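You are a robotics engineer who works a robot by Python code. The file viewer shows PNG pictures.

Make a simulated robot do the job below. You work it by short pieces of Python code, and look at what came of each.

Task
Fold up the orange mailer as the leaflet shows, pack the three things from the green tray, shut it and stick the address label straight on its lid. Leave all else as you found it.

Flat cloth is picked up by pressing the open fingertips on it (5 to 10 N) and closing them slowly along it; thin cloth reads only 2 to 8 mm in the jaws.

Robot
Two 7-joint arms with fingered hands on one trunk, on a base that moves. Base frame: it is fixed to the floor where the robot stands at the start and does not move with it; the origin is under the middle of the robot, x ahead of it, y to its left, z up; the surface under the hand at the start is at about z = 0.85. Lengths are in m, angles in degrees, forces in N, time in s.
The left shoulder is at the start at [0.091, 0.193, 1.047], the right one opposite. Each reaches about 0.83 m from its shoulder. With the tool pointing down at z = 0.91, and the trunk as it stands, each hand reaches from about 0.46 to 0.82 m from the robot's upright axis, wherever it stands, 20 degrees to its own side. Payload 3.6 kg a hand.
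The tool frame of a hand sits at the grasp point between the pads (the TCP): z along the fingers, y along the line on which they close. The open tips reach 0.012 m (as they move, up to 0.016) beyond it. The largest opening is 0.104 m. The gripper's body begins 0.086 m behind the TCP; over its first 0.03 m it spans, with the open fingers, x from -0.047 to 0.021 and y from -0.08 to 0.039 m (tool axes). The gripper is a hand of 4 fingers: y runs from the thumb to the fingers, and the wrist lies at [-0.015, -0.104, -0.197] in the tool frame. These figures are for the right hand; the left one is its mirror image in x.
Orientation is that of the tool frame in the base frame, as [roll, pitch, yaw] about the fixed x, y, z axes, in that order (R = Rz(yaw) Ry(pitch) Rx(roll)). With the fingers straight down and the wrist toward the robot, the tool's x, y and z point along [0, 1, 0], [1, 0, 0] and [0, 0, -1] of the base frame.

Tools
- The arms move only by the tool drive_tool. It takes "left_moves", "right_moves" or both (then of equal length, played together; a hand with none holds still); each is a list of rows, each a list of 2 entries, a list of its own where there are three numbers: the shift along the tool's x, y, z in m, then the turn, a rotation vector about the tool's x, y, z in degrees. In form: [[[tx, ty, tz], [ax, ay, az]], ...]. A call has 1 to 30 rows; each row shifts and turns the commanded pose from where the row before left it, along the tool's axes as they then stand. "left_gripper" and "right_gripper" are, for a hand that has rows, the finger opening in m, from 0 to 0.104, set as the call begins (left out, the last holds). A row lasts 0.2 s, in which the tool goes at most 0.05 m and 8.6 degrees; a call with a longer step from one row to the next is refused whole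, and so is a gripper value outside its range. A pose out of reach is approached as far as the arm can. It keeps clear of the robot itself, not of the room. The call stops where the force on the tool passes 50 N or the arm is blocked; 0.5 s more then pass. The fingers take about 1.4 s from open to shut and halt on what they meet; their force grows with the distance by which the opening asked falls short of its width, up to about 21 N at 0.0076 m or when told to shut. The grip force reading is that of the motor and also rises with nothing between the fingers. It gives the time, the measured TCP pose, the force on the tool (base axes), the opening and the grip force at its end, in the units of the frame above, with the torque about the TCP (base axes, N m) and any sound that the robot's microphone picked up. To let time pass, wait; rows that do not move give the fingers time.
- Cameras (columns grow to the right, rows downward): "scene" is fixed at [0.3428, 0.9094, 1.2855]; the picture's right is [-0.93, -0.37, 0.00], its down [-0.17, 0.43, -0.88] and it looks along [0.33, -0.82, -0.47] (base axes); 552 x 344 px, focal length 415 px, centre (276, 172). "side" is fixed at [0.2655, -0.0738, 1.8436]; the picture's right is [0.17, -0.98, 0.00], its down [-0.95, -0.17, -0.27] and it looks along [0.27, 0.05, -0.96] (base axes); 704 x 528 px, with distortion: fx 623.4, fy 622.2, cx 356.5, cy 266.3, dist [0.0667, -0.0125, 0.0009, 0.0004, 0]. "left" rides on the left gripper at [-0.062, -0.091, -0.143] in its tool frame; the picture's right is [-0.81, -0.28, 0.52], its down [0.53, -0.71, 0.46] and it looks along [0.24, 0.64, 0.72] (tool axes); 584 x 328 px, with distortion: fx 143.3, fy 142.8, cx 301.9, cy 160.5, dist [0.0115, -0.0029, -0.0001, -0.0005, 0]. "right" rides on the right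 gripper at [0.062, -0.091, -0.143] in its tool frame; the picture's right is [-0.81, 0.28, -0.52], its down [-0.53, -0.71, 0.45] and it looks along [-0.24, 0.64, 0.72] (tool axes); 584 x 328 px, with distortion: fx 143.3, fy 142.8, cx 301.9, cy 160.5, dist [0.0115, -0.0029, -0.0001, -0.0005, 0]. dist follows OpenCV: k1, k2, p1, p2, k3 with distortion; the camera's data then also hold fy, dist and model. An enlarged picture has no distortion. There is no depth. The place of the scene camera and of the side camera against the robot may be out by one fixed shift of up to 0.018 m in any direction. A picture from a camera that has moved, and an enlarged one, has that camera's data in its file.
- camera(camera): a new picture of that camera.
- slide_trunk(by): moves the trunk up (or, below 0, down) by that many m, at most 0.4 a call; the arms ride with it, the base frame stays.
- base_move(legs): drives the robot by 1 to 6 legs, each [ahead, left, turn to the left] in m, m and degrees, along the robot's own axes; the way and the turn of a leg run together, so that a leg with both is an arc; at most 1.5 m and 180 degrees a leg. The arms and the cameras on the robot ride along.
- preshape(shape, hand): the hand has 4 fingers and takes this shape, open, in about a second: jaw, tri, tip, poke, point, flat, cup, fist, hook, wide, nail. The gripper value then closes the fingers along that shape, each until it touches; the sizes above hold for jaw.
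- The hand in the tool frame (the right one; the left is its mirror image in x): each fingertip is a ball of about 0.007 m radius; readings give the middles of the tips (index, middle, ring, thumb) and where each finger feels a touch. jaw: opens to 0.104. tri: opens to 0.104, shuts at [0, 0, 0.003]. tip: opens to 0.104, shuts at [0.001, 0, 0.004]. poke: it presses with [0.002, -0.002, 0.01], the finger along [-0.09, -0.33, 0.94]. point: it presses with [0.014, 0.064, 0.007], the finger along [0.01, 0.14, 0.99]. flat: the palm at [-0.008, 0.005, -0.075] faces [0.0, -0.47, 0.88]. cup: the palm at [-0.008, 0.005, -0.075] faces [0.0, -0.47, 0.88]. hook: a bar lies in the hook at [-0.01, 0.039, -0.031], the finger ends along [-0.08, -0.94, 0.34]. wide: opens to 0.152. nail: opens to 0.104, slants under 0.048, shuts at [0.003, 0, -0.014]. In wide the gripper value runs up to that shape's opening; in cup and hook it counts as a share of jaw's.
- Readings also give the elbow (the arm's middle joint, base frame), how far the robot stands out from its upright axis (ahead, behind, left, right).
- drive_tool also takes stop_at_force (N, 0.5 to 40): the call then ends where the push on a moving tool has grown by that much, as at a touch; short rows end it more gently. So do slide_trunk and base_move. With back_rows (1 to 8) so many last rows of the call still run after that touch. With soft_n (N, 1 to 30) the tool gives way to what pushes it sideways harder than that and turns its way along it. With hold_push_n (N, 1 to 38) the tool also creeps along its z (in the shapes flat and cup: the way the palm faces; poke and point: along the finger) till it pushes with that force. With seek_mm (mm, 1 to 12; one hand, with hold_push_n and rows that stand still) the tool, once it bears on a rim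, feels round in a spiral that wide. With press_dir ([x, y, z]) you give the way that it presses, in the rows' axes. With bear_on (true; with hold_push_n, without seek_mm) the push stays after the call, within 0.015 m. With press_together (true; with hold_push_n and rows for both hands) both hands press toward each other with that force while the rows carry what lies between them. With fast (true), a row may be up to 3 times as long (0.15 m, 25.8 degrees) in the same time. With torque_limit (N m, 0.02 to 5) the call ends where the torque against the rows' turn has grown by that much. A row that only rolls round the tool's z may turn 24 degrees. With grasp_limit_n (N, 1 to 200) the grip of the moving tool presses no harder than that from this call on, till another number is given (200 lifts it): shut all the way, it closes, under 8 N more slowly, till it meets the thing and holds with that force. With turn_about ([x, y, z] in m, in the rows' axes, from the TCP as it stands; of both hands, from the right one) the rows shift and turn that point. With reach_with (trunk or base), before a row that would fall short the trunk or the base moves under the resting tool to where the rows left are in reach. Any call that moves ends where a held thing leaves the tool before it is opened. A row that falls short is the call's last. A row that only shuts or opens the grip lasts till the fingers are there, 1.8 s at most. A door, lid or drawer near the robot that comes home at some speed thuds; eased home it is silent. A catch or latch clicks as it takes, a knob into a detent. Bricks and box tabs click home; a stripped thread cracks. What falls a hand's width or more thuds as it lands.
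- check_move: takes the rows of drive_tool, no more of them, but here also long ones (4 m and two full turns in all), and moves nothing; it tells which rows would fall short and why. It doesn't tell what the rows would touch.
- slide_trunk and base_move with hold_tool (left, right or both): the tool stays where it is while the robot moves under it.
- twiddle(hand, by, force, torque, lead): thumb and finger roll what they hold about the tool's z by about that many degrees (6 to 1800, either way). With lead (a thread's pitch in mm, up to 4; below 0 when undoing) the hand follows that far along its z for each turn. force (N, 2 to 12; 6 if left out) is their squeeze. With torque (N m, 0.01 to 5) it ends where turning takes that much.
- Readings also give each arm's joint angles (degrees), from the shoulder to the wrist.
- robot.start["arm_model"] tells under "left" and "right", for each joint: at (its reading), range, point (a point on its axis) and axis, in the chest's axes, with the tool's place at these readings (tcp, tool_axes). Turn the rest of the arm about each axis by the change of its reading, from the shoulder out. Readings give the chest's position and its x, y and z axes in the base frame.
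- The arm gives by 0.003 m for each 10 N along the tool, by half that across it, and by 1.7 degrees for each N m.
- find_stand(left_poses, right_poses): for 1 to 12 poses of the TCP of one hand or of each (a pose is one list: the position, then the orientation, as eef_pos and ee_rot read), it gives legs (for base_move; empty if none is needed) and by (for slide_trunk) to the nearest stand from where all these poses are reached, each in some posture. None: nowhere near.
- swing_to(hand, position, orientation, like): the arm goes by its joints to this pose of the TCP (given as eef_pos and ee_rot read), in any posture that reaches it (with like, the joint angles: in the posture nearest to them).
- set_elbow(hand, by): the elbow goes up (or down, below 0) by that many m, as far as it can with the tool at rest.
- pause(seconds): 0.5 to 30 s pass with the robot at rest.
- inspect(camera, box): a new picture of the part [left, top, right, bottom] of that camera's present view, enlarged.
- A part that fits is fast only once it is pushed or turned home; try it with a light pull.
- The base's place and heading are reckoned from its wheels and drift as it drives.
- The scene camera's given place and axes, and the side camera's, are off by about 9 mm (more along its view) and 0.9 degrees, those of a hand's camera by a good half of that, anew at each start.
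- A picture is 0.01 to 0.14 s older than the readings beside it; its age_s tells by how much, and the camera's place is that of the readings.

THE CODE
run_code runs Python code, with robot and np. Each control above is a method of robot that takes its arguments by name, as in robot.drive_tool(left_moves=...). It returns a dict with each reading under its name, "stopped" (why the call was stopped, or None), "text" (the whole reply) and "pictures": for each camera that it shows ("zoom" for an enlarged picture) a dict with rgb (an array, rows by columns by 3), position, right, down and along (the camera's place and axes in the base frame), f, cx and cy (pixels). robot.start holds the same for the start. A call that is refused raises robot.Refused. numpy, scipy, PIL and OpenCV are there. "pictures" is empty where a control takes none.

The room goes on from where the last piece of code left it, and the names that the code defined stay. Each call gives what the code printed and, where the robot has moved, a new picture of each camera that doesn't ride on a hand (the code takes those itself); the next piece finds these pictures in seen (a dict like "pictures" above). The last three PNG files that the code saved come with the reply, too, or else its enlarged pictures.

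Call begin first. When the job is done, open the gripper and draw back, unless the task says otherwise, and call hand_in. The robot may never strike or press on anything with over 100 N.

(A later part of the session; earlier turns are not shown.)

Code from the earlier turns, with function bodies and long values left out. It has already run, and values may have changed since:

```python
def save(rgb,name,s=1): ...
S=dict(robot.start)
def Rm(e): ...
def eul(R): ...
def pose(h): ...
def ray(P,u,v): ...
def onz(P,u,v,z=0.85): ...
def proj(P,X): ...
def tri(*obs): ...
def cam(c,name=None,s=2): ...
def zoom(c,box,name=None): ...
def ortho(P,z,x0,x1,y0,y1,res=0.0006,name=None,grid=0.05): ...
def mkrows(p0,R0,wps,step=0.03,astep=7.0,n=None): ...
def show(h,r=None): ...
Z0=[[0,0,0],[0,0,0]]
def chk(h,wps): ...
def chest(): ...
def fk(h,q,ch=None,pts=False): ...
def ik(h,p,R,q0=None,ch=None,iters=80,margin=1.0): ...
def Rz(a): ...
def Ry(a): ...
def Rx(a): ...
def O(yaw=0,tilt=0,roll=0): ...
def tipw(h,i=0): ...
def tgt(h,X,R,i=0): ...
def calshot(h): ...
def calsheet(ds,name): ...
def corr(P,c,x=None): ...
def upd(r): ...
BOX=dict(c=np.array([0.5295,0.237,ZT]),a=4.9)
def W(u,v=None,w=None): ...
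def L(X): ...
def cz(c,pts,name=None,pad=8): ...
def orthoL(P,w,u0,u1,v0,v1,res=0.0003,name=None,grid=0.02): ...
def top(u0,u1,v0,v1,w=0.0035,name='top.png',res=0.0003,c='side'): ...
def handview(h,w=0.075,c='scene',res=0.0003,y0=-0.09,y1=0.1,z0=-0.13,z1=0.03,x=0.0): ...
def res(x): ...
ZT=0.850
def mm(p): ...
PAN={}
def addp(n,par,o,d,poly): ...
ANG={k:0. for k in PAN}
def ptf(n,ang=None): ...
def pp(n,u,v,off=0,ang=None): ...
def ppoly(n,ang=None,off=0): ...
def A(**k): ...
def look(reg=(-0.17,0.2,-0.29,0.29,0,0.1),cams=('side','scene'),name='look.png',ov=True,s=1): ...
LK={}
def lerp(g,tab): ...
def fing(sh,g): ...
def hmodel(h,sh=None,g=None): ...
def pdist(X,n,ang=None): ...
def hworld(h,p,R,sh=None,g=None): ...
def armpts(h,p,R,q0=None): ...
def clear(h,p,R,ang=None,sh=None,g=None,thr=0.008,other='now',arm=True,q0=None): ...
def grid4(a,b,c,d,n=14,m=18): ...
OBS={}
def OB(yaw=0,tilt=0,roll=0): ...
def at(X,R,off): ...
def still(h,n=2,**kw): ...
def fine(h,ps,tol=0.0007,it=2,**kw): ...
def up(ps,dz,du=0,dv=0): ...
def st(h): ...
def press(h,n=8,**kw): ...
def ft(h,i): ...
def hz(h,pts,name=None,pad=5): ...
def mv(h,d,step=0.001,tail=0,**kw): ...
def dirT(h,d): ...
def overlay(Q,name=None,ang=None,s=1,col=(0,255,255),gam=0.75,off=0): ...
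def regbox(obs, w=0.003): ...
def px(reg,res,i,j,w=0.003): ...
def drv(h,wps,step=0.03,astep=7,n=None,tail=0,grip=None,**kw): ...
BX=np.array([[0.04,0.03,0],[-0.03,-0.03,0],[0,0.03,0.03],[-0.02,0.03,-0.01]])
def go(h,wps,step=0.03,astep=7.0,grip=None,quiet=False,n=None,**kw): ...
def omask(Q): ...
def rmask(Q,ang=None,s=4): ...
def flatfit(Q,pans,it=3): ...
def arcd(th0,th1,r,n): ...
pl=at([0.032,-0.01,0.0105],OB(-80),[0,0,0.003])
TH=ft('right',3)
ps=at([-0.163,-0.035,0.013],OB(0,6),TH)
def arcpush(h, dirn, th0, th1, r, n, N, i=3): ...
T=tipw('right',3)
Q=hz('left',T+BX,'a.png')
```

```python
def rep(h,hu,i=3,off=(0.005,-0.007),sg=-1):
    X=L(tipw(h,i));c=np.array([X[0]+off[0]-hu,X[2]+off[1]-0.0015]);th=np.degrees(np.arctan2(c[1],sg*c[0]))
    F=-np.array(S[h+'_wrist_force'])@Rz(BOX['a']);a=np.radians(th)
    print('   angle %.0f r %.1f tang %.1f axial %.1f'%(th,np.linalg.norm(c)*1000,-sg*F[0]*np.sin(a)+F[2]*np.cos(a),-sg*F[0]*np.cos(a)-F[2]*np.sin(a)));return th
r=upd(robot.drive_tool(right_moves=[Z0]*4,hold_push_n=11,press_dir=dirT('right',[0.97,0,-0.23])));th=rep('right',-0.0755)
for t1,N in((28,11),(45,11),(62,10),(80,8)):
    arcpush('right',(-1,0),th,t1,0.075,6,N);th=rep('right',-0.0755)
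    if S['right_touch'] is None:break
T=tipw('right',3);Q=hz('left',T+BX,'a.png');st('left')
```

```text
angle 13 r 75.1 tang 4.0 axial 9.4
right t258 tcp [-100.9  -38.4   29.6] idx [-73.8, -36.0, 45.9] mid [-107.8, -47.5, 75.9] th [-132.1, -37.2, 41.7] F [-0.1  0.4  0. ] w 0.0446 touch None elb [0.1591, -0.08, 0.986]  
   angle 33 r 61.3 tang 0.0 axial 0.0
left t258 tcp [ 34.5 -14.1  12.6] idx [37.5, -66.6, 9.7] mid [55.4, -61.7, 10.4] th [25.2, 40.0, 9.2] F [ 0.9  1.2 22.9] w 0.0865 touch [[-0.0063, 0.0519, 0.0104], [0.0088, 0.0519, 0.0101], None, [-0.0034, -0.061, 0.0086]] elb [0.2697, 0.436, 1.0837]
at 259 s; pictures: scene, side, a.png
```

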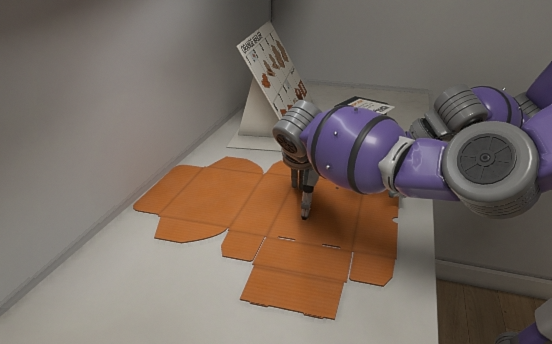

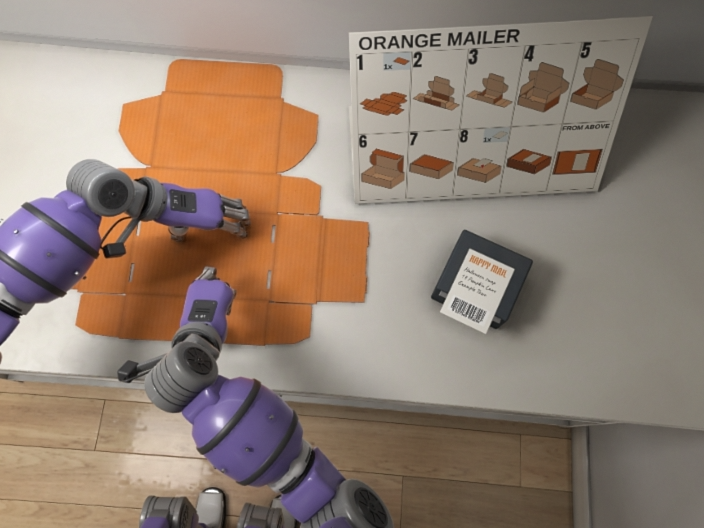

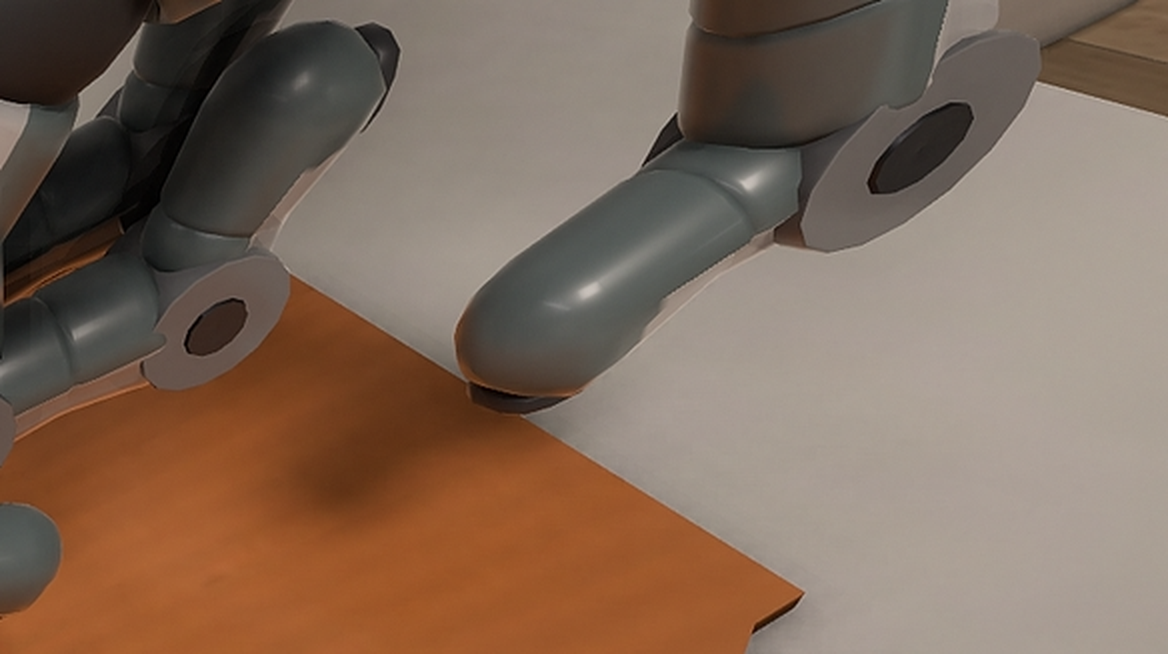

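```python
mv('right',[0,-0.02,0.06],step=0.02);mv('left',[0,0.0,0.06],step=0.02)
def go2(wl,wr,step=0.03,astep=7,tail=0,quiet=False,gl=None,gr=None,n=None,**kw):
    (pl_,Rl),(pr_,Rr)=pose('left'),pose('right');ns=[]
    a,b=(pl_,Rl),(pr_,Rr)
    for x,y in zip(wl,wr):
        ns.append(max(len(mkrows(*a,[x],step,astep)),len(mkrows(*b,[y],step,astep))));a,b=x,y
    if n is not None: ns=n
    rl=mkrows(pl_,Rl,wl,n=ns)+[Z0]*tail;rr=mkrows(pr_,Rr,wr,n=ns)+[Z0]*tail
    if gl is not None:kw['left_gripper']=gl
    if gr is not None:kw['right_gripper']=gr
    for i in range(0,len(rl),30):
        r=upd(robot.drive_tool(left_moves=rl[i:i+30],right_moves=rr[i:i+30],**kw))
        if r['stopped']:break
    if not quiet: st('left');st('right')
    if r['stopped'] and 'stop_at_force' not in kw: raise Exception('STOP '+r['stopped'])
    for h,w in(('left',wl),('right',wr)):
        e=np.linalg.norm(pose(h)[0]-w[-1][0])
        if e>0.012 and not r['stopped'] and 'hold_push_n' not in kw: print(r['text']);raise Exception('SHORT %s %.3f'%(h,e))
    return r
go2([(W(0.0,0.3,0.14),OB(-20,15))],[(W(-0.05,-0.26,0.16),OB(10,15))],step=0.04)
upd(robot.preshape(shape='poke',hand='left'));upd(robot.preshape(shape='poke',hand='right'))
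r=upd(robot.slide_trunk(by=-0.05));print(S['chest position'])
Q=cz('side',[W(u,v,0) for u in(-0.18,0.38) for v in(-0.29,0.29)])
flatfit(Q,[(n+s_,i) for s_ in 'LR' for n,i in[('eB',1),('eB',3),('eF',1),('eF',3),('w',1),('w',2)]]+[('F',1)])
pl=at([0.160,0.162,0.009],OB(0,25),ft('left',0));pr=at([0.160,-0.162,0.009],OB(5,25),ft('right',0))
for h,p_,o in(('left',pl,pr),('right',pr,pl)):
    q,e,P=ik(h,*p_);print(h,np.round(q),np.round(P[3],2),clear(h,*p_,other=o));print(chk(h,[up(p_,0.06),p_,up(p_,0,-0.1)])['text'].split('\n')[0])
```

```text
right t260 tcp [-100.9  -58.3   86.7] idx [-73.8, -55.8, 103.0] mid [-107.8, -67.3, 133.0] th [-132.1, -57.0, 98.8] F [ 0.6 -1.  -0.7] w 0.0446 touch None elb [0.1774, -0.085, 0.9969]  
left t261 tcp [ 32.5 -11.2  24.9] idx [35.5, -63.7, 21.3] mid [52.3, -61.3, 21.0] th [23.2, 39.8, 22.0] F [ 0.2 -0.8  0.7] w 0.0878 touch None elb [0.2681, 0.4401, 1.0865] stopped in row 3 (left hand): the held thing left the tool; the commanded pose is now the  
left t264 tcp [ -3.4 300.8 138. ] idx [42.6, 277.3, 148.2] mid [49.1, 293.0, 147.8] th [-49.9, 317.5, 121.7] F [ 0.3 -0.7 -0.3] w 0.0878 touch None elb [0.0611, 0.6473, 1.1012]  
right t264 tcp [ -52.7 -260.2  159.3] idx [-29.3, -253.6, 179.7] mid [-64.9, -271.7, 203.9] th [-85.0, -264.8, 166.3] F [-0.4 -0.5 -0.3] w 0.0446 touch None elb [0.135, -0.2477, 1.0981]  
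[0.0429, 0.1912, 1.2224]
{'c': array([0.5238, 0.2358, 0.85  ]), 'a': 6.778177714914086} 0.502560814801825
left [ 52.  18. -24.  83.  -3. -46.  32.] [0.2  0.48 0.96] eBL:itip 7, table:itip 1
every row is in reach
right [ 57.  20. -30.  77.  10. -39.  25.] [ 0.27 -0.08  0.98] eBR:itip 7, table:itip 1
every row is in reach
at 268 s; pictures: scene, side, 342_zoom.png
```

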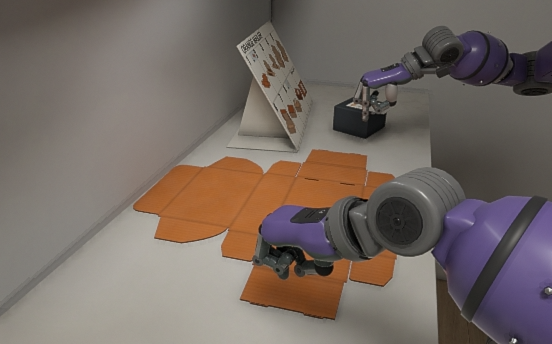

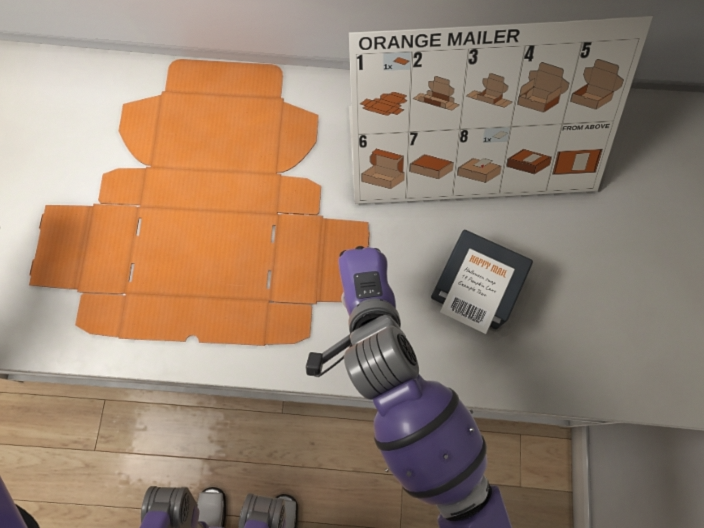

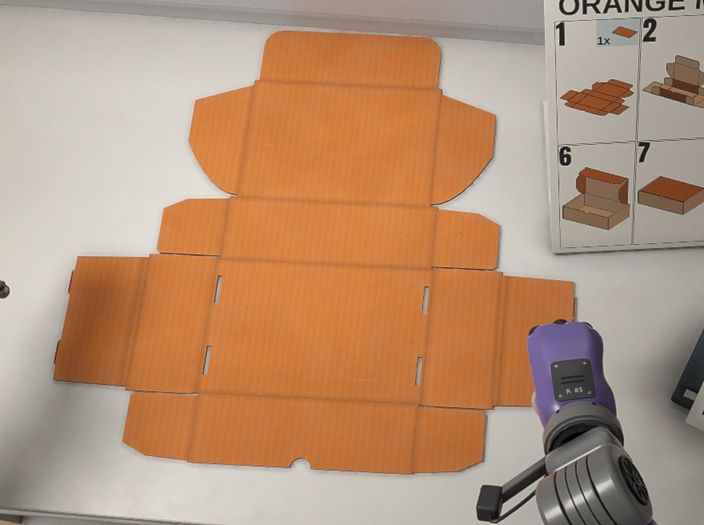

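```python
go2([up(pl,0.10,-0.05),up(pl,0.05)],[up(pr,0.10,-0.05),up(pr,0.05)],step=0.04)
print(clear('left',*pose('left')),'|',clear('right',*pose('right')))
go2([up(pl,0.005)],[up(pr,0.005)],step=0.02,tail=1)
fine('left',up(pl,0.004));fine('right',up(pr,0.004))
mv('left',[0,0,-0.009],stop_at_force=2);mv('right',[0,0,-0.009],stop_at_force=2)
```

```text
left t271 tcp [155.1 163.5  59. ] idx [157.3, 161.8, 57.0] mid [131.3, 173.6, 99.7] th [135.1, 157.7, 94.5] F [0.4 0.7 0.7] w 0.0003 touch None elb [0.2163, 0.4999, 0.9755]  
right t271 tcp [ 157.8 -166.7   59.3] idx [159.2, -164.7, 57.4] mid [135.7, -177.6, 99.9] th [137.9, -161.9, 95.0] F [0.3 0.2 1. ] w 0.0001 touch None elb [0.2751, -0.0912, 0.9904]  
 | 
left t272 tcp [158.7 163.1  16. ] idx [161.0, 161.4, 14.0] mid [134.8, 172.9, 56.7] th [138.8, 157.0, 51.5] F [-0.6 -0.5 -0.5] w 0.0003 touch None elb [0.2097, 0.493, 0.9684]  
right t272 tcp [ 160.3 -161.6   15.3] idx [161.7, -159.6, 13.4] mid [138.0, -172.8, 55.6] th [140.1, -157.1, 50.9] F [0.  0.  0.3] w 0.0001 touch None elb [0.2679, -0.0755, 0.9804]  
left t277 tcp [156.1 165.1   7.5] idx [158.3, 163.4, 5.5] mid [132.2, 175.1, 48.2] th [136.2, 159.2, 43.0] F [-0.2  0.2  1.7] w 0.0003 touch [[-0.0037, -0.0007, 0.0094], None, None, None] elb [0.2052, 0.4925, 0.9681]  
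right t279 tcp [ 158.9 -164.6    8.1] idx [160.2, -162.6, 6.2] mid [136.8, -175.8, 48.6] th [139.0, -160.0, 43.9] F [ 0.2 -0.2  1.1] w 0.0001 touch [[0.0016, -0.0023, 0.0087], None, None, None] elb [0.267, -0.0785, 0.9755] stopped in row 9 (right hand): the force on the tool changed by as much as was asked; the
at 279 s; pictures: scene, side
```

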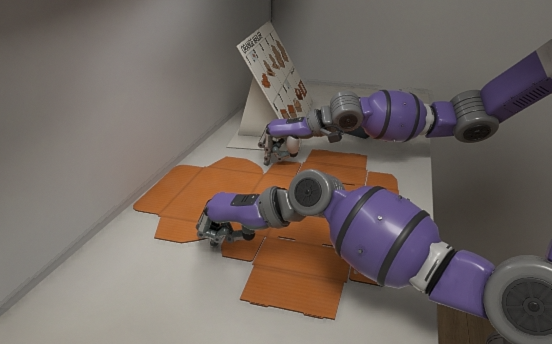

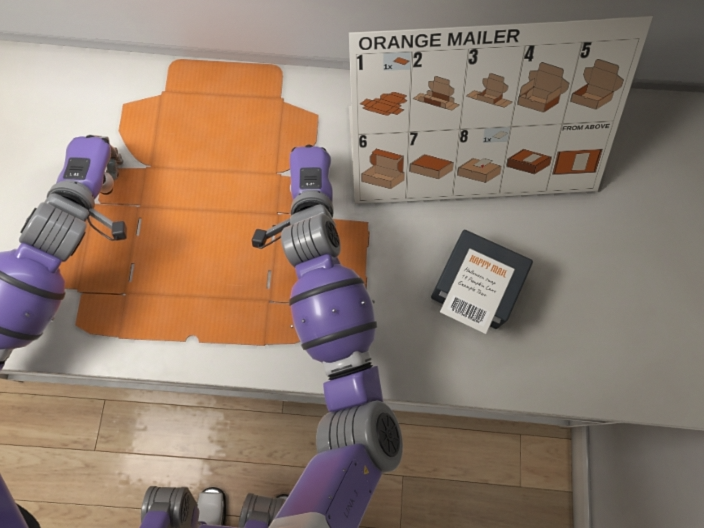

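```python
go2([up(pose('left'),0,-0.092)],[up(pose('right'),0,-0.102)],step=0.005,hold_push_n=2.5,press_dir=dirT('left',[0,0,-1]))
go2([up(pose('left'),0.01,0.006),up(pose('left'),0.12,0.006)],[up(pose('right'),0.01,0.006),up(pose('right'),0.12,0.006)],step=0.03)
go2([(W(-0.03,0.36,0.17),OB(-10,15))],[(W(-0.08,-0.32,0.2),OB(10,15))],step=0.04)
BOX['c']=W(-0.09,0,0);BOX['a']=5.3
Q=cz('side',[W(u,v,0) for u in(-0.18,0.38) for v in(-0.29,0.29)])
flatfit(Q,[(n+s_,i) for s_ in 'LR' for n,i in[('eB',1),('eB',3),('w',1),('w',2)]]+[('IL',1),('IL',3),('IR',1),('tuck',3)]);overlay(Q,'a.png',s=1.5)
```

```text
left t284 tcp [ 64.5 164.7   8.2] idx [66.4, 162.9, 4.9] mid [40.5, 174.6, 48.9] th [43.5, 159.0, 43.4] F [ 0.5 -0.6  2.2] w 0.0003 touch [[-0.0039, 0.0014, 0.0106], None, None, None] elb [0.1291, 0.5077, 0.9389]  
right t284 tcp [  56.9 -163.6    7.8] idx [61.2, -161.0, 5.5] mid [34.8, -174.6, 48.3] th [37.1, -158.8, 43.6] F [ 1.3 -0.5  3. ] w 0.0001 touch [[0.0021, 0.0007, 0.0082], None, None, None] elb [0.1824, -0.1149, 0.9441]  
left t285 tcp [ 72.1 163.6 128.8] idx [73.0, 160.8, 126.1] mid [48.2, 173.4, 169.5] th [51.2, 157.8, 164.1] F [0.5 0.  0.1] w 0.0003 touch None elb [0.1809, 0.5257, 0.9662]  
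right t285 tcp [  62.9 -164.8  127. ] idx [65.1, -162.4, 124.8] mid [40.8, -175.9, 167.5] th [43.1, -160.2, 162.8] F [-0.2 -0.7  0.6] w 0.0001 touch None elb [0.2346, -0.1293, 0.9728]  
left t287 tcp [-29.6 361.6 168.8] idx [-29.6, 358.8, 166.0] mid [-44.1, 374.5, 212.9] th [-45.0, 358.8, 207.1] F [ 0.7 -1.  -0.3] w 0.0003 touch None elb [0.0416, 0.6593, 1.0565]  
right t287 tcp [ -82.  -319.1  203.4] idx [-80.3, -316.5, 200.9] mid [-96.3, -330.8, 247.1] th [-96.2, -315.0, 241.8] F [-0.7 -0.6 -0.2] w 0.0001 touch None elb [0.1258, -0.2686, 1.0627]  
{'c': array([0.4323, 0.2289, 0.85  ]), 'a': 5.331298785976032} 0.5167802939229205
at 287 s; pictures: scene, side, a.png
```

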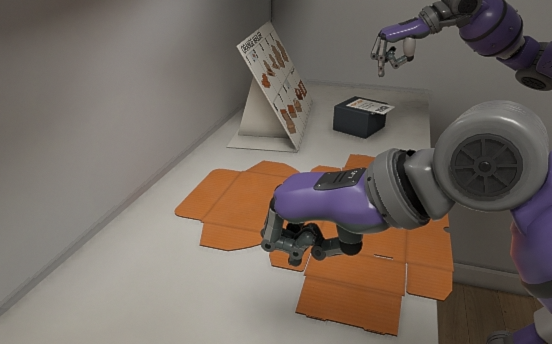

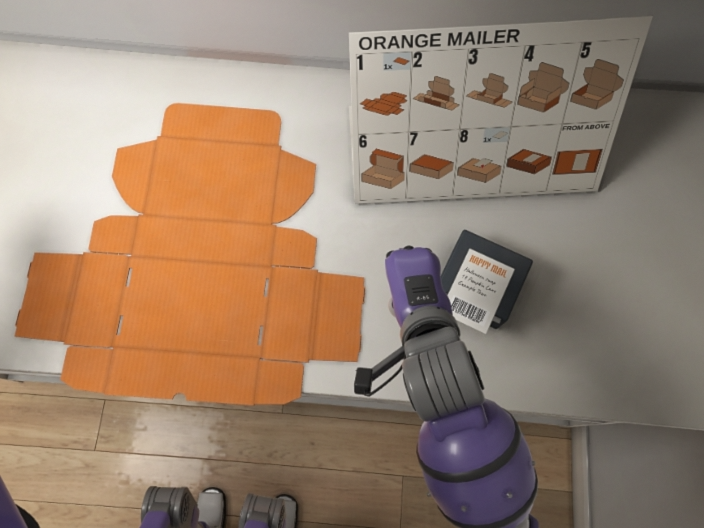

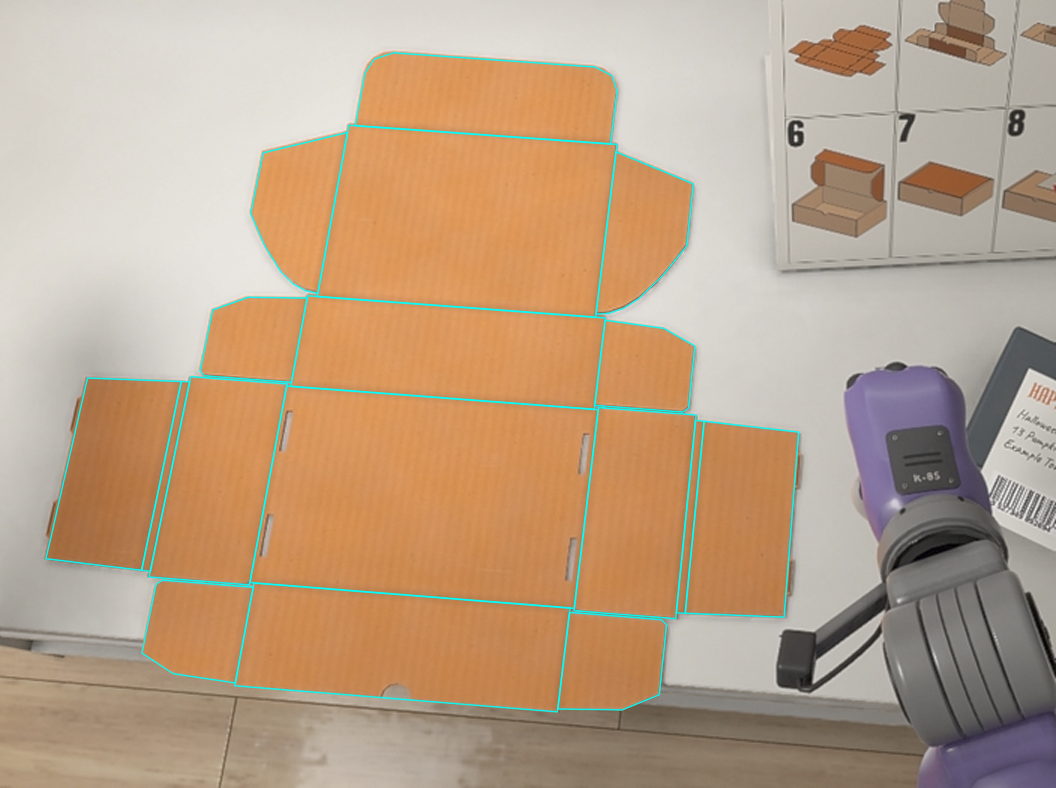

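```python
TE=np.array([0.3025,0.2675])+0.002*np.array([np.cos(0.089),np.sin(0.089)])
import re
src=None
def clear(h,p,R,ang=None,sh=None,g=None,thr=0.008,other='now',arm=True,q0=None,osh=None,og=None):
    X,r,N=hworld(h,p,R,sh,g);out=[]
    if arm:
        q,e,Xa,ra,Na=armpts(h,p,R,q0);X=np.vstack([X,Xa]);r=np.r_[r,ra];N=np.r_[N,Na]
        if e>0.002: out.append('IK%.0f'%(e*1000))
    XL=L(X)
    for n in PAN:
        d=pdist(XL,n,ang)-r;i=d.argmin()
        if d[i]<thr:out.append('%s:%s %.0f'%(n,N[i],d[i]*1000))
    xr=((X-np.r_[TE,0])@Rz(5.1))[:,0]
    d=np.hypot(np.maximum(-xr,0),np.maximum(X[:,2]-ZT,0))-r+np.minimum(X[:,2]-ZT,0)*(xr>0);lim=np.where(r<0.03,thr,0.035);i=(d-lim).argmin()
    if d[i]<lim[i]:out.append('table:%s %.0f'%(N[i],d[i]*1000))
    d=0.59-xr-r;i=d.argmin()
    if d[i]<0.02:out.append('wall:%s %.0f'%(N[i],d[i]*1000))
    for nm,(Pts,rad) in OBS.items():
        d=np.linalg.norm(X[:,None]-Pts[None],axis=2).min(1)-r-rad;i=d.argmin()
        if d[i]<0.025:out.append('%s:%s %.0f'%(nm,N[i],d[i]*1000))
    if other is not None:
        o='left' if h=='right' else 'right'
        op=pose(o) if isinstance(other,str) else other
        X2,r2,N2=hworld(o,*op,osh,og)
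        if arm:
            _,_,Xa,ra,Na=armpts(o,*op[:2]);X2=np.vstack([X2,Xa]);r2=np.r_[r2,ra];N2=np.r_[N2,Na]
        D=np.linalg.norm(X[:,None]-X2[None],axis=2)-r[:,None]-r2[None];i,j=np.unravel_index(D.argmin(),D.shape)
        if D[i,j]<0.025:out.append('other:%s-%s %.0f'%(N[i],N2[j],D[i,j]*1000))
    return ', '.join(out)
def reach(h,wps):
    t=chk(h,wps)['text'].split('\n')[0];print(h,t[:260]);return t.startswith('every')
r=upd(robot.slide_trunk(by=0.075));print(S['chest position'],S['trunk travel left (down, up)'])
upd(robot.preshape(shape='nail',hand='right'));still('right',2,right_gripper=0.045)
upd(robot.preshape(shape='jaw',hand='left'));still('left',2,left_gripper=0.09)
TH=ft('right',3)
pl=at([0.04,0.05,0.0105],OB(-80),[0,0,0.003])
def Fp(th,r=0.064,v=-0.08,R=None,off=0.0085):
    return at(pp('F',-0.0762-r,v,-off,A(F=th)),R if R is not None else OB(10,22),TH)
p0=up(Fp(0),-0.003,-0.028)
reach('left',[up(pl,0.08),pl]);print(clear('left',*pl,ang=A(F=125),other=None))
reach('right',[up(p0,0.10,0.06,-0.05),up(p0,0.06),p0]+[Fp(t) for t in(0,30,60,90,120)])
print(clear('right',*p0,other=pl))
for t in(0,30,60,90,110,125):
    q,e,P=ik('right',*Fp(t));print(t,np.round(q),np.round(P[3],2),clear('right',*Fp(t),ang=A(F=t),other=pl))
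```

```text
[0.0013, 0.1888, 1.2992] [-0.518, 0.018]
left every row is in reach
base:itip 0, B:rtip 3, table:itip 3
right every row is in reach
F:itip 1, table:itip 4
0 [-13.  16. -27. 120. -27. -37.  34.] [-0.06 -0.08  1.01] F:ttip 0, table:itip 7
30 [-11.  19. -30. 126. -25. -45.  35.] [-0.05 -0.1   1.01] F:ttip 0
60 [ -4.  22. -33. 129. -22. -52.  36.] [-0.01 -0.11  1.  ] F:ttip 0
90 [  4.  23. -34. 127. -17. -56.  37.] [ 0.03 -0.11  1.  ] F:ttip 0
110 [  8.  23. -34. 124. -15. -56.  37.] [ 0.05 -0.11  1.  ] F:ttip 0
125 [ 10.  22. -34. 120. -14. -55.  36.] [ 0.06 -0.1   1.  ] F:ttip 0
at 293 s; pictures: scene, side
```

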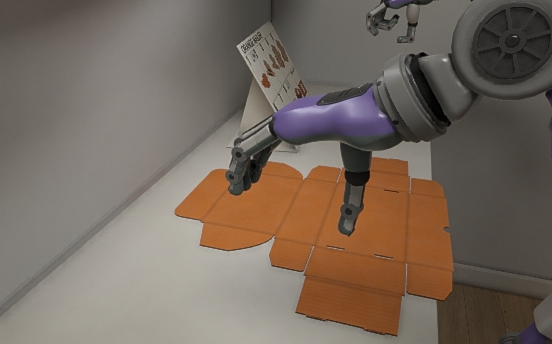

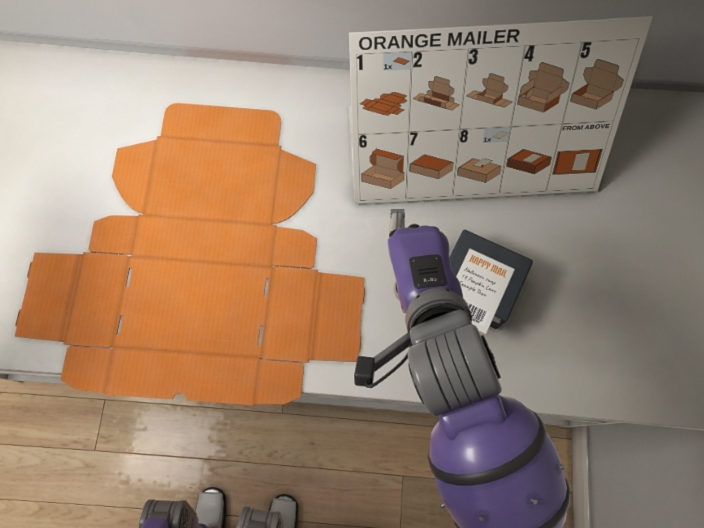

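```python
RF=OB(10,27)
go('left',[up(pl,0.10),up(pl,0.012)],step=0.04);fine('left',up(pl,0.005))
press('left',22)
p0=up(Fp(0,R=RF),-0.003,-0.028)
go('right',[up(p0,0.12,0.06,-0.05),up(p0,0.04)],step=0.04);fine('right',up(p0,0.03))
go('right',[p0],step=0.005,stop_at_force=4);fine('right',p0,stop_at_force=4)
r=go('right',[up(Fp(0,R=RF),-0.003)],step=0.004,stop_at_force=4)
T=tipw('right',3);Q=hz('left',T+BX*1.5,'a.png')
```

```text
left t296 tcp [38.7 49.7 26.4] idx [41.4, -2.8, 22.5] mid [58.1, -1.0, 22.2] th [29.6, 101.2, 23.6] F [-0.1 -0.2  0.1] w 0.0889 touch None elb [0.1913, 0.5064, 1.0761]  
left t299 tcp [41.1 48.  13.4] idx [43.9, -4.6, 10.5] mid [59.4, -0.5, 11.2] th [30.7, 102.1, 9.8] F [-3.8  1.7 23. ] w 0.088 touch [None, [0.0092, 0.0523, 0.0104], None, [-0.0036, -0.0612, 0.0096]] elb [0.191, 0.503, 1.0745]  
right t302 tcp [-132.   -77.8   31.3] idx [-112.1, -73.4, 57.4] mid [-154.8, -90.8, 70.8] th [-165.4, -82.7, 31.1] F [-0.7  0.5  0.3] w 0.045 touch None elb [-0.0597, -0.1358, 1.0288]  
right t306 tcp [-135.3  -75.6  -12.1] idx [-115.3, -71.1, 13.9] mid [-157.7, -89.0, 27.5] th [-168.6, -80.8, -12.2] F [-0.4 -0.1 -0.4] w 0.045 touch None elb [-0.0593, -0.13, 1.023]  
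right t310 tcp [-107.   -76.2   -9.9] idx [-87.2, -71.7, 16.2] mid [-129.7, -89.7, 29.6] th [-140.4, -81.5, -10.1] F [-0.1  0.3 -0.2] w 0.045 touch None elb [-0.0287, -0.1299, 1.0184]
at 310 s; pictures: scene, side, a.png
```

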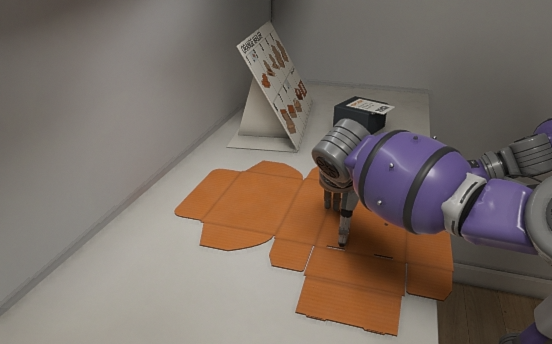

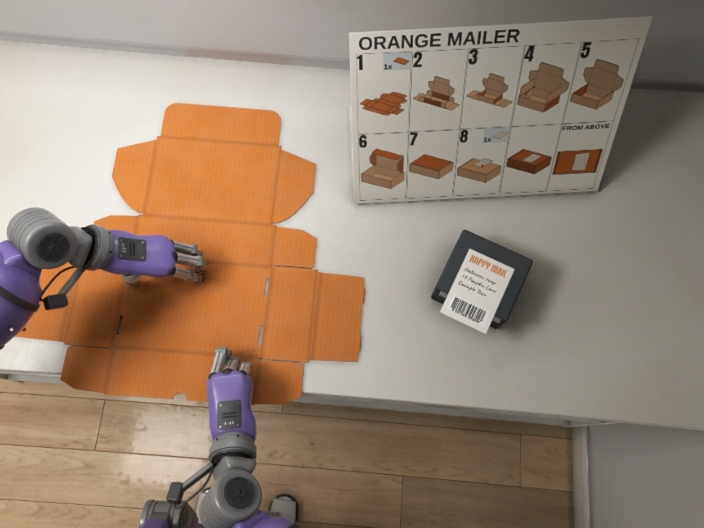

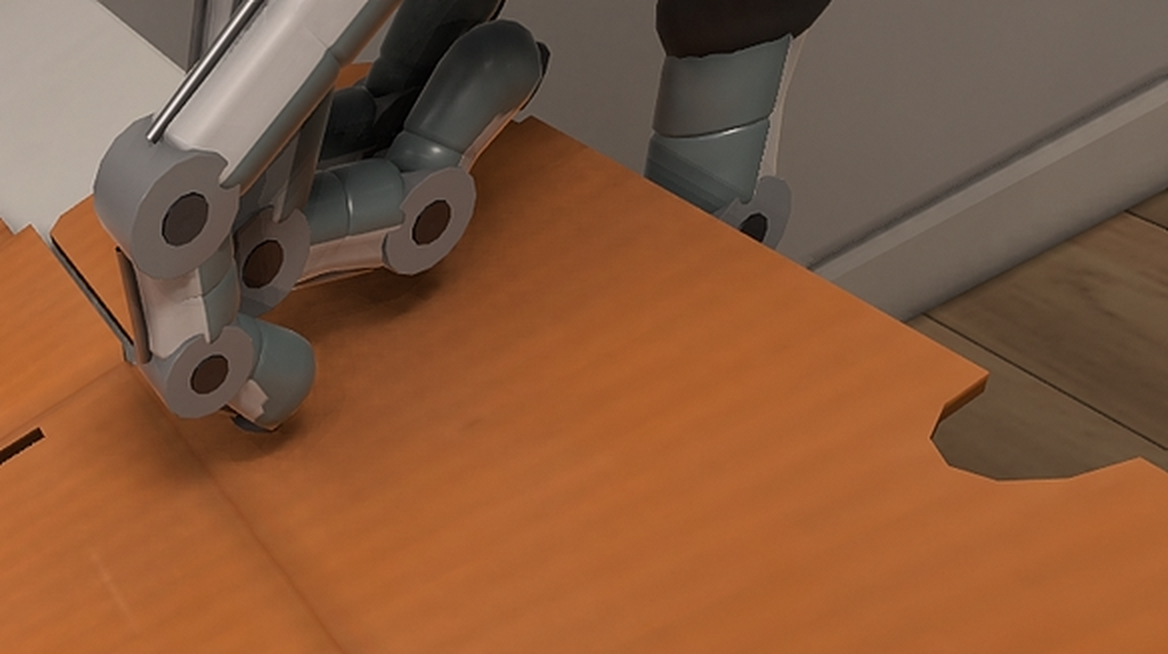

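```python
def Fm(h): return np.array(S[h+'_wrist_force'])@Rz(BOX['a'])
prev=0
for t in(10,20,30,45,60,75,90):
    p,R=pose('right')
    r=upd(robot.drive_tool(right_moves=mkrows(p,R,[Fp(x,R=RF) for x in np.linspace(prev,t,4)[1:]],n=1)+[Z0]*3));prev=t
    a=np.radians(t);F=-Fm('right');print(t,np.round(L(tipw('right',3))*1000,1),'tang %.1f ax %.1f'%(F[0]*np.sin(a)+F[2]*np.cos(a),F[0]*np.cos(a)-F[2]*np.sin(a)),r['stopped'])
    if r['stopped'] or np.linalg.norm(F)>12:break
print(r['text'][:900])
ANG['F']=90;look((-0.16,0.1,-0.2,0.2,0,0.08),name='a.png');st('left')
```

```text
10 [-139.3  -79.9    4. ] tang 2.3 ax 0.2 None
20 [-140.3  -79.    14.7] tang 4.3 ax -1.3 None
30 [-135.9  -81.3   27.1] tang 4.2 ax -0.9 None
45 [-128.3  -81.6   38.7] tang 4.7 ax -0.6 None
60 [-112.3  -80.6   53.9] tang 4.4 ax -2.1 None
75 [-104.1  -79.5   62. ] tang 4.5 ax -2.2 None
90 [-84.9 -78.8  63.4] tang 3.8 ax -2.0 None
time: 320.6
left_eef_pos: [0.4701, 0.2804, 0.8624]
left_ee_rot: [179.1, -0.4, 15.7]
left_wrist_force: [0.9, -0.7, 20.9]
left_mean force: [1.65, -0.8, 20.94]
left_still pressing with: 22
left_moment: [0.19, 0.02, 0.18]
left_gripper_width: 0.0877
left_grip_force: 0.6
left_shape: jaw
left_fingertips: [[-0.0063, 0.051, 0.0036], [0.0123, 0.0519, 0.0024], [0.0271, 0.053, 0.0001], [-0.0012, -0.0538, 0.0015]]
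left_touch: [[-0.0066, 0.0506, 0.011], [0.0081, 0.0528, 0.0112], -, [-0.0044, -0.06, 0.0087]]
left_joint angles: [47.9, 23.6, -43.7, 75.9, 69.5, -66.5, -53.4]
left_elbow: [0.1902, 0.4999, 1.072]
right_eef_pos: [0.3884, 0.1505, 0.9152]
right_ee_rot: [152.7, -0.2, 105.4]
right_wrist_force: [-3.8, -0.6, -2.0]
right_mean force: [-3.78, -0.45, -1.93]
right_moment: [0.03, -0.02, -0.01]
right_gripper_width: 0.0445
right_grip_force: 0.0
right_shape: nail
right_fingertips: [[0.0009, 0.03, -0.0139], 
left t321 tcp [42.4 47.8 12.4] idx [45.4, -3.6, 9.6] mid [63.9, -1.1, 10.9] th [31.6, 100.4, 10.0] F [ 0.8 -0.8 20.9] w 0.0877 touch [[-0.0066, 0.0506, 0.011], [0.0081, 0.0528, 0.0112], None, [-0.0044, -0.06, 0.0087]] elb [0.1902, 0.4999, 1.072]
at 321 s; pictures: scene, side, a.png
```

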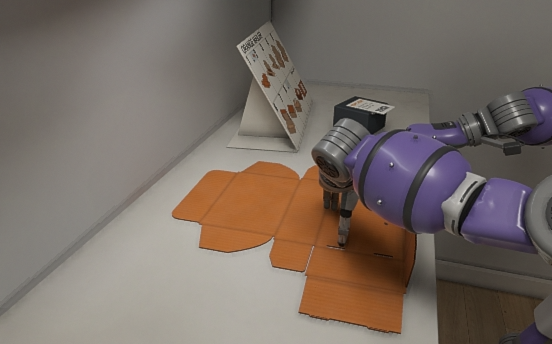

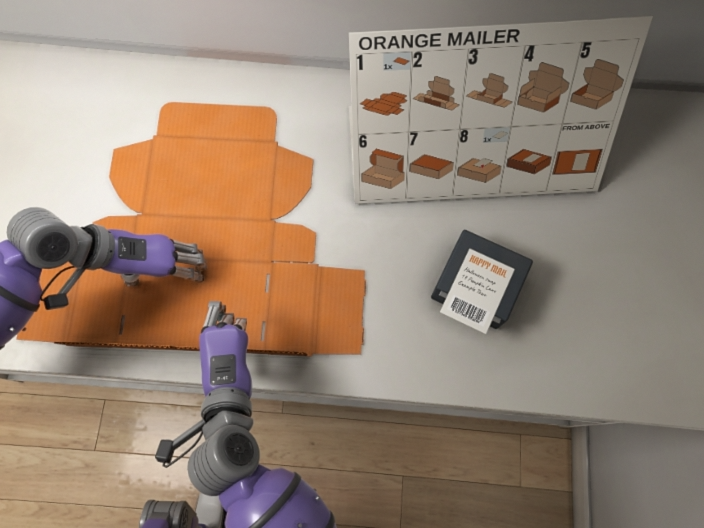

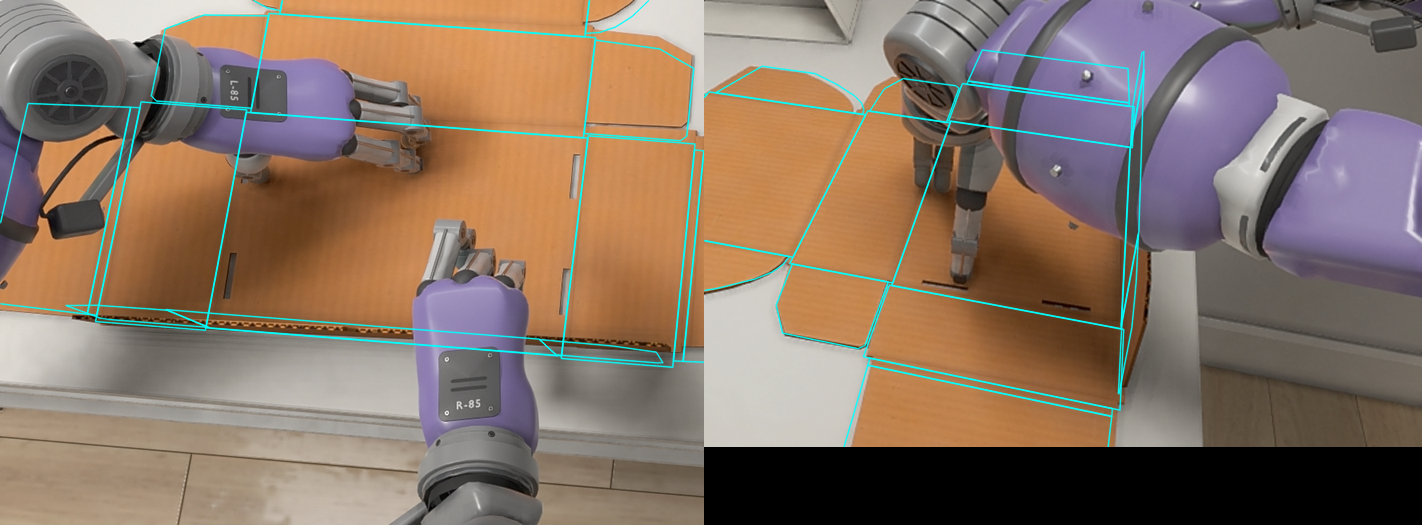

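```python
p,R=pose('right')
r=upd(robot.drive_tool(right_moves=mkrows(p,R,[Fp(x,R=RF,r=0.066) for x in (96,102,108,114,120)],n=1)+[Z0]*4));st('right')
Q=cz('side',[W(u,v,0) for u in(-0.12,0.38) for v in(-0.29,0.29)])
B0=dict(BOX)
flatfit(Q,[(n+s_,i) for s_ in 'LR' for n,i in[('w',1),('w',2)]]+[('IR',1),('IR',0),('IR',2),('tuck',3),('eBR',1),('eBR',3)])
print(L(tipw('right',3)))
ANG['F']=112;look((-0.16,0.1,-0.2,0.2,0,0.08),name='a.png')
mv('right',[-0.045,0,0.0],step=0.006);mv('right',[0,-0.03,0.07],step=0.03)
ANG['F']=90;look((-0.16,0.1,-0.2,0.2,0,0.08),name='b.png')
```

```text
right t322 tcp [-18.6 -73.4  64.6] idx [1.4, -69.1, 90.6] mid [-41.1, -86.9, 104.1] th [-52.5, -78.2, 63.0] F [-3.9  0.3  0.4] w 0.0447 touch [None, None, None, [-0.0038, -0.0249, -0.0068]] elb [0.0605, -0.1265, 1.01]  
{'c': array([0.4369, 0.2273, 0.85  ]), 'a': 7.039020526913429} 0.6738142977669099
[-0.0592 -0.0744  0.063 ]
right t324 tcp [-69.4 -73.2  62.4] idx [-49.3, -69.5, 88.4] mid [-92.4, -86.0, 101.9] th [-103.5, -77.0, 60.8] F [-1.1 -0.4  0.3] w 0.0446 touch None elb [0.0279, -0.1376, 1.0135]  
right t326 tcp [ -69.2 -102.6  132.8] idx [-49.1, -98.7, 158.7] mid [-92.0, -115.3, 172.4] th [-103.6, -106.9, 130.9] F [-0.   0.5  0.3] w 0.0447 touch None elb [0.0494, -0.1741, 1.0323]
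at 326 s; pictures: scene, side, a.png, b.png
```

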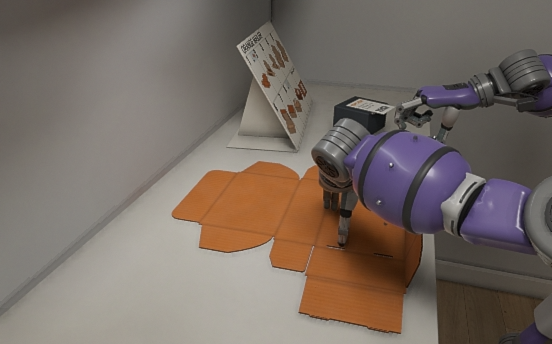

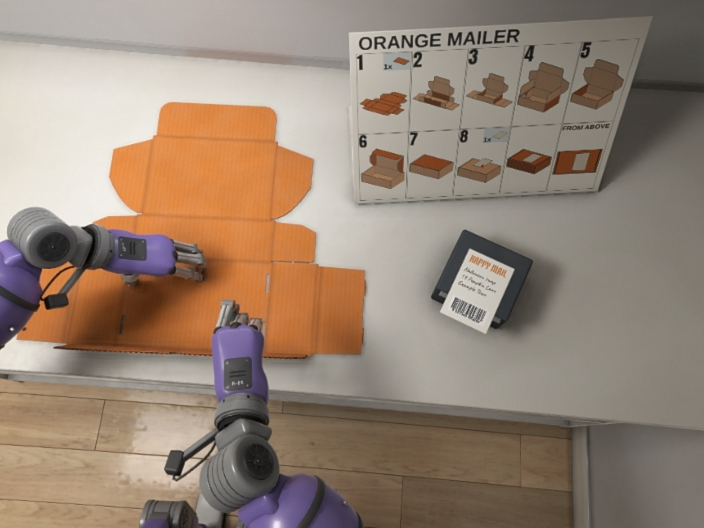

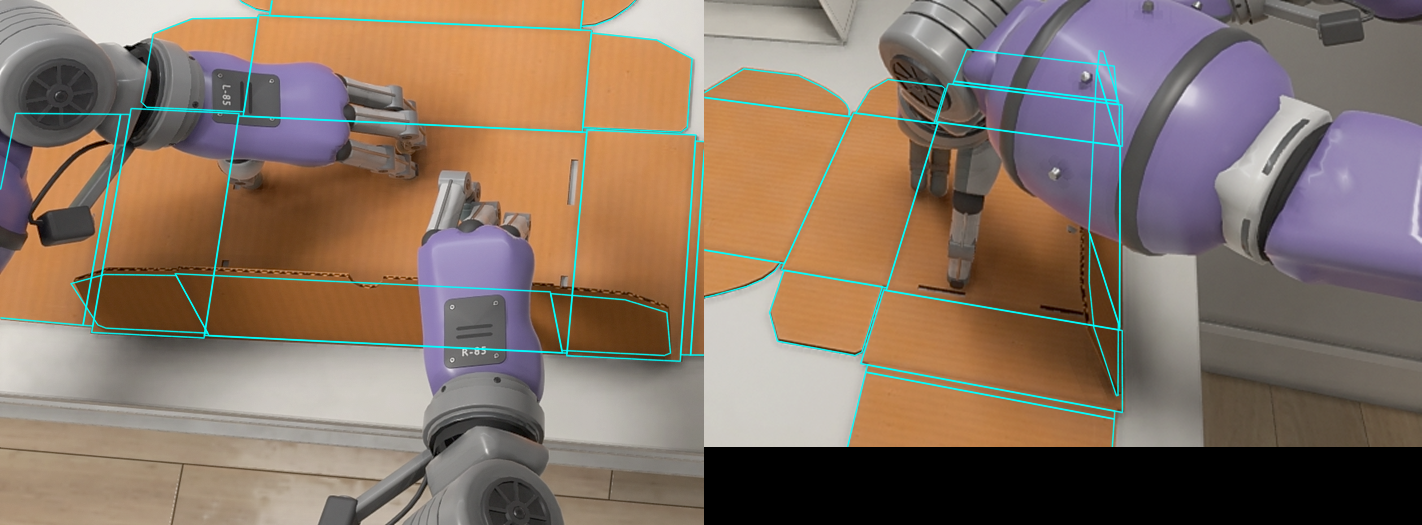

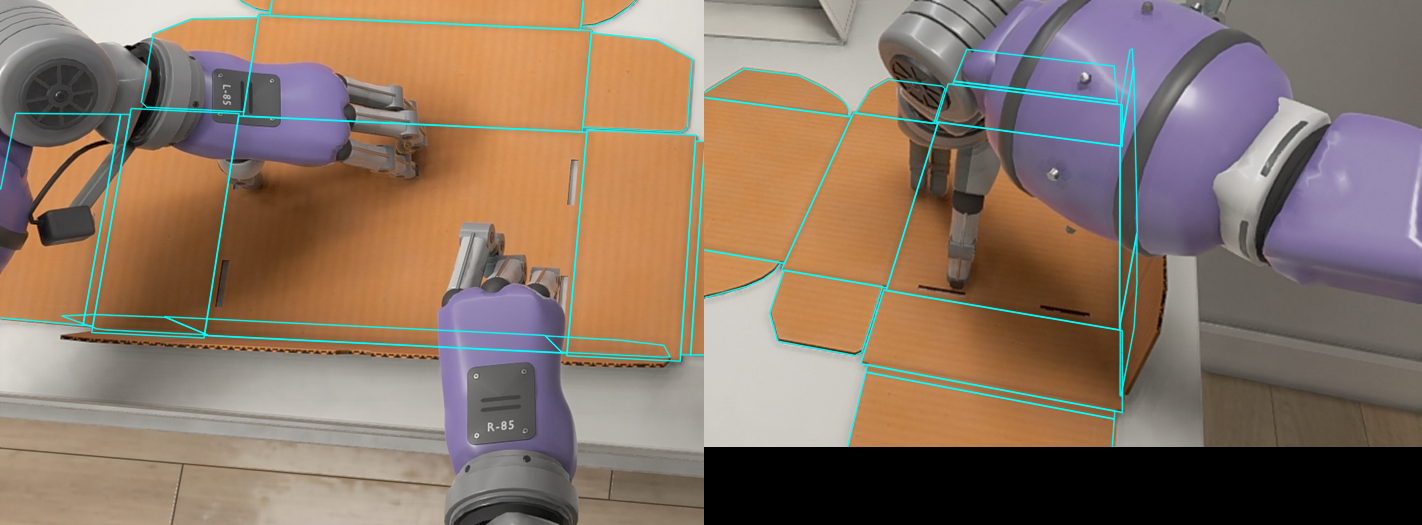

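```python
def angpx(Q,n,uv,pt0,pt1,ang=None,rng=(-30,200)):
    # angle of panel n so that its flat-coordinates segment pt0-pt1 (mm) passes through pixel uv
    out=[];ths=np.arange(*rng,0.5)
    for t in ths:
        a=dict(ang or ANG);a[n]=t
        m=n if len(pt0)==2 else pt0[2]
        e=proj(Q,W(np.array([pp(m,*mm(pt0[:2]),0,a),pp(m,*mm(pt1[:2]),0,a)])));d=e[1]-e[0];s=np.clip((np.array(uv)-e[0])@d/(d@d+1e-9),0,1)
        out.append(np.linalg.norm(e[0]+s*d-uv))
    out=np.array(out);ii=[i for i in range(1,len(out)-1) if out[i]<=out[i-1] and out[i]<out[i+1] and out[i]<8]
    return [(float(ths[i]),round(float(out[i]),1)) for i in ii]
print(angpx(LK['side'],'F',(260,350),(-151,-117),(-151,117)))
RF=OB(10,22)
go('right',[up(Fp(76,R=RF,v=-0.085),0.04,-0.02),up(Fp(76,R=RF,v=-0.085),0,-0.01)],step=0.03)
wp=[Fp(x,R=RF,r=0.064,v=-0.085) for x in np.arange(80,133,6.5)]
print([clear('right',*wp[-1],ang=A(F=133))])
drv('right',wp,n=1,tail=4)
ANG['F']=133;look((-0.16,0.1,-0.2,0.2,0,0.08),name='a.png')
drv('right',[Fp(x,R=RF,r=0.064,v=-0.085) for x in np.arange(120,60,-10)],n=1)
mv('right',[0,-0.03,0.07],step=0.03)
ANG['F']=90;look((-0.16,0.1,-0.2,0.2,0,0.08),name='b.png')
```

```text
[(76.5, 0.1)]
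right t327 tcp [-77.  -79.7  58.9] idx [-54.8, -74.9, 83.0] mid [-96.1, -92.0, 100.5] th [-111.3, -84.8, 59.9] F [-0.5 -0.2  0.2] w 0.0447 touch None elb [0.0392, -0.1515, 1.0213]  
['F:ttip 1']
right t330 tcp [ -6.6 -81.7  53. ] idx [15.6, -77.0, 77.1] mid [-25.6, -94.3, 94.6] th [-39.5, -86.8, 55.3] F [-5.5  0.6  1.1] w 0.0447 touch [None, None, None, [-0.0014, -0.0254, -0.0071]] elb [0.0896, -0.1366, 1.0183]  
right t331 tcp [-72.7 -79.2  54.9] idx [-50.6, -74.4, 79.0] mid [-91.8, -91.7, 96.5] th [-105.6, -84.3, 57.1] F [-0.2 -0.7  0.1] w 0.0451 touch None elb [0.0373, -0.1522, 1.0185]  
right t332 tcp [ -71.4 -108.9  125. ] idx [-49.3, -104.2, 149.1] mid [-90.6, -121.5, 166.6] th [-104.3, -114.0, 127.2] F [ 0.6 -0.3 -0.3] w 0.0451 touch None elb [0.0657, -0.1824, 1.0432]
at 332 s; pictures: scene, side, a.png, b.png
```

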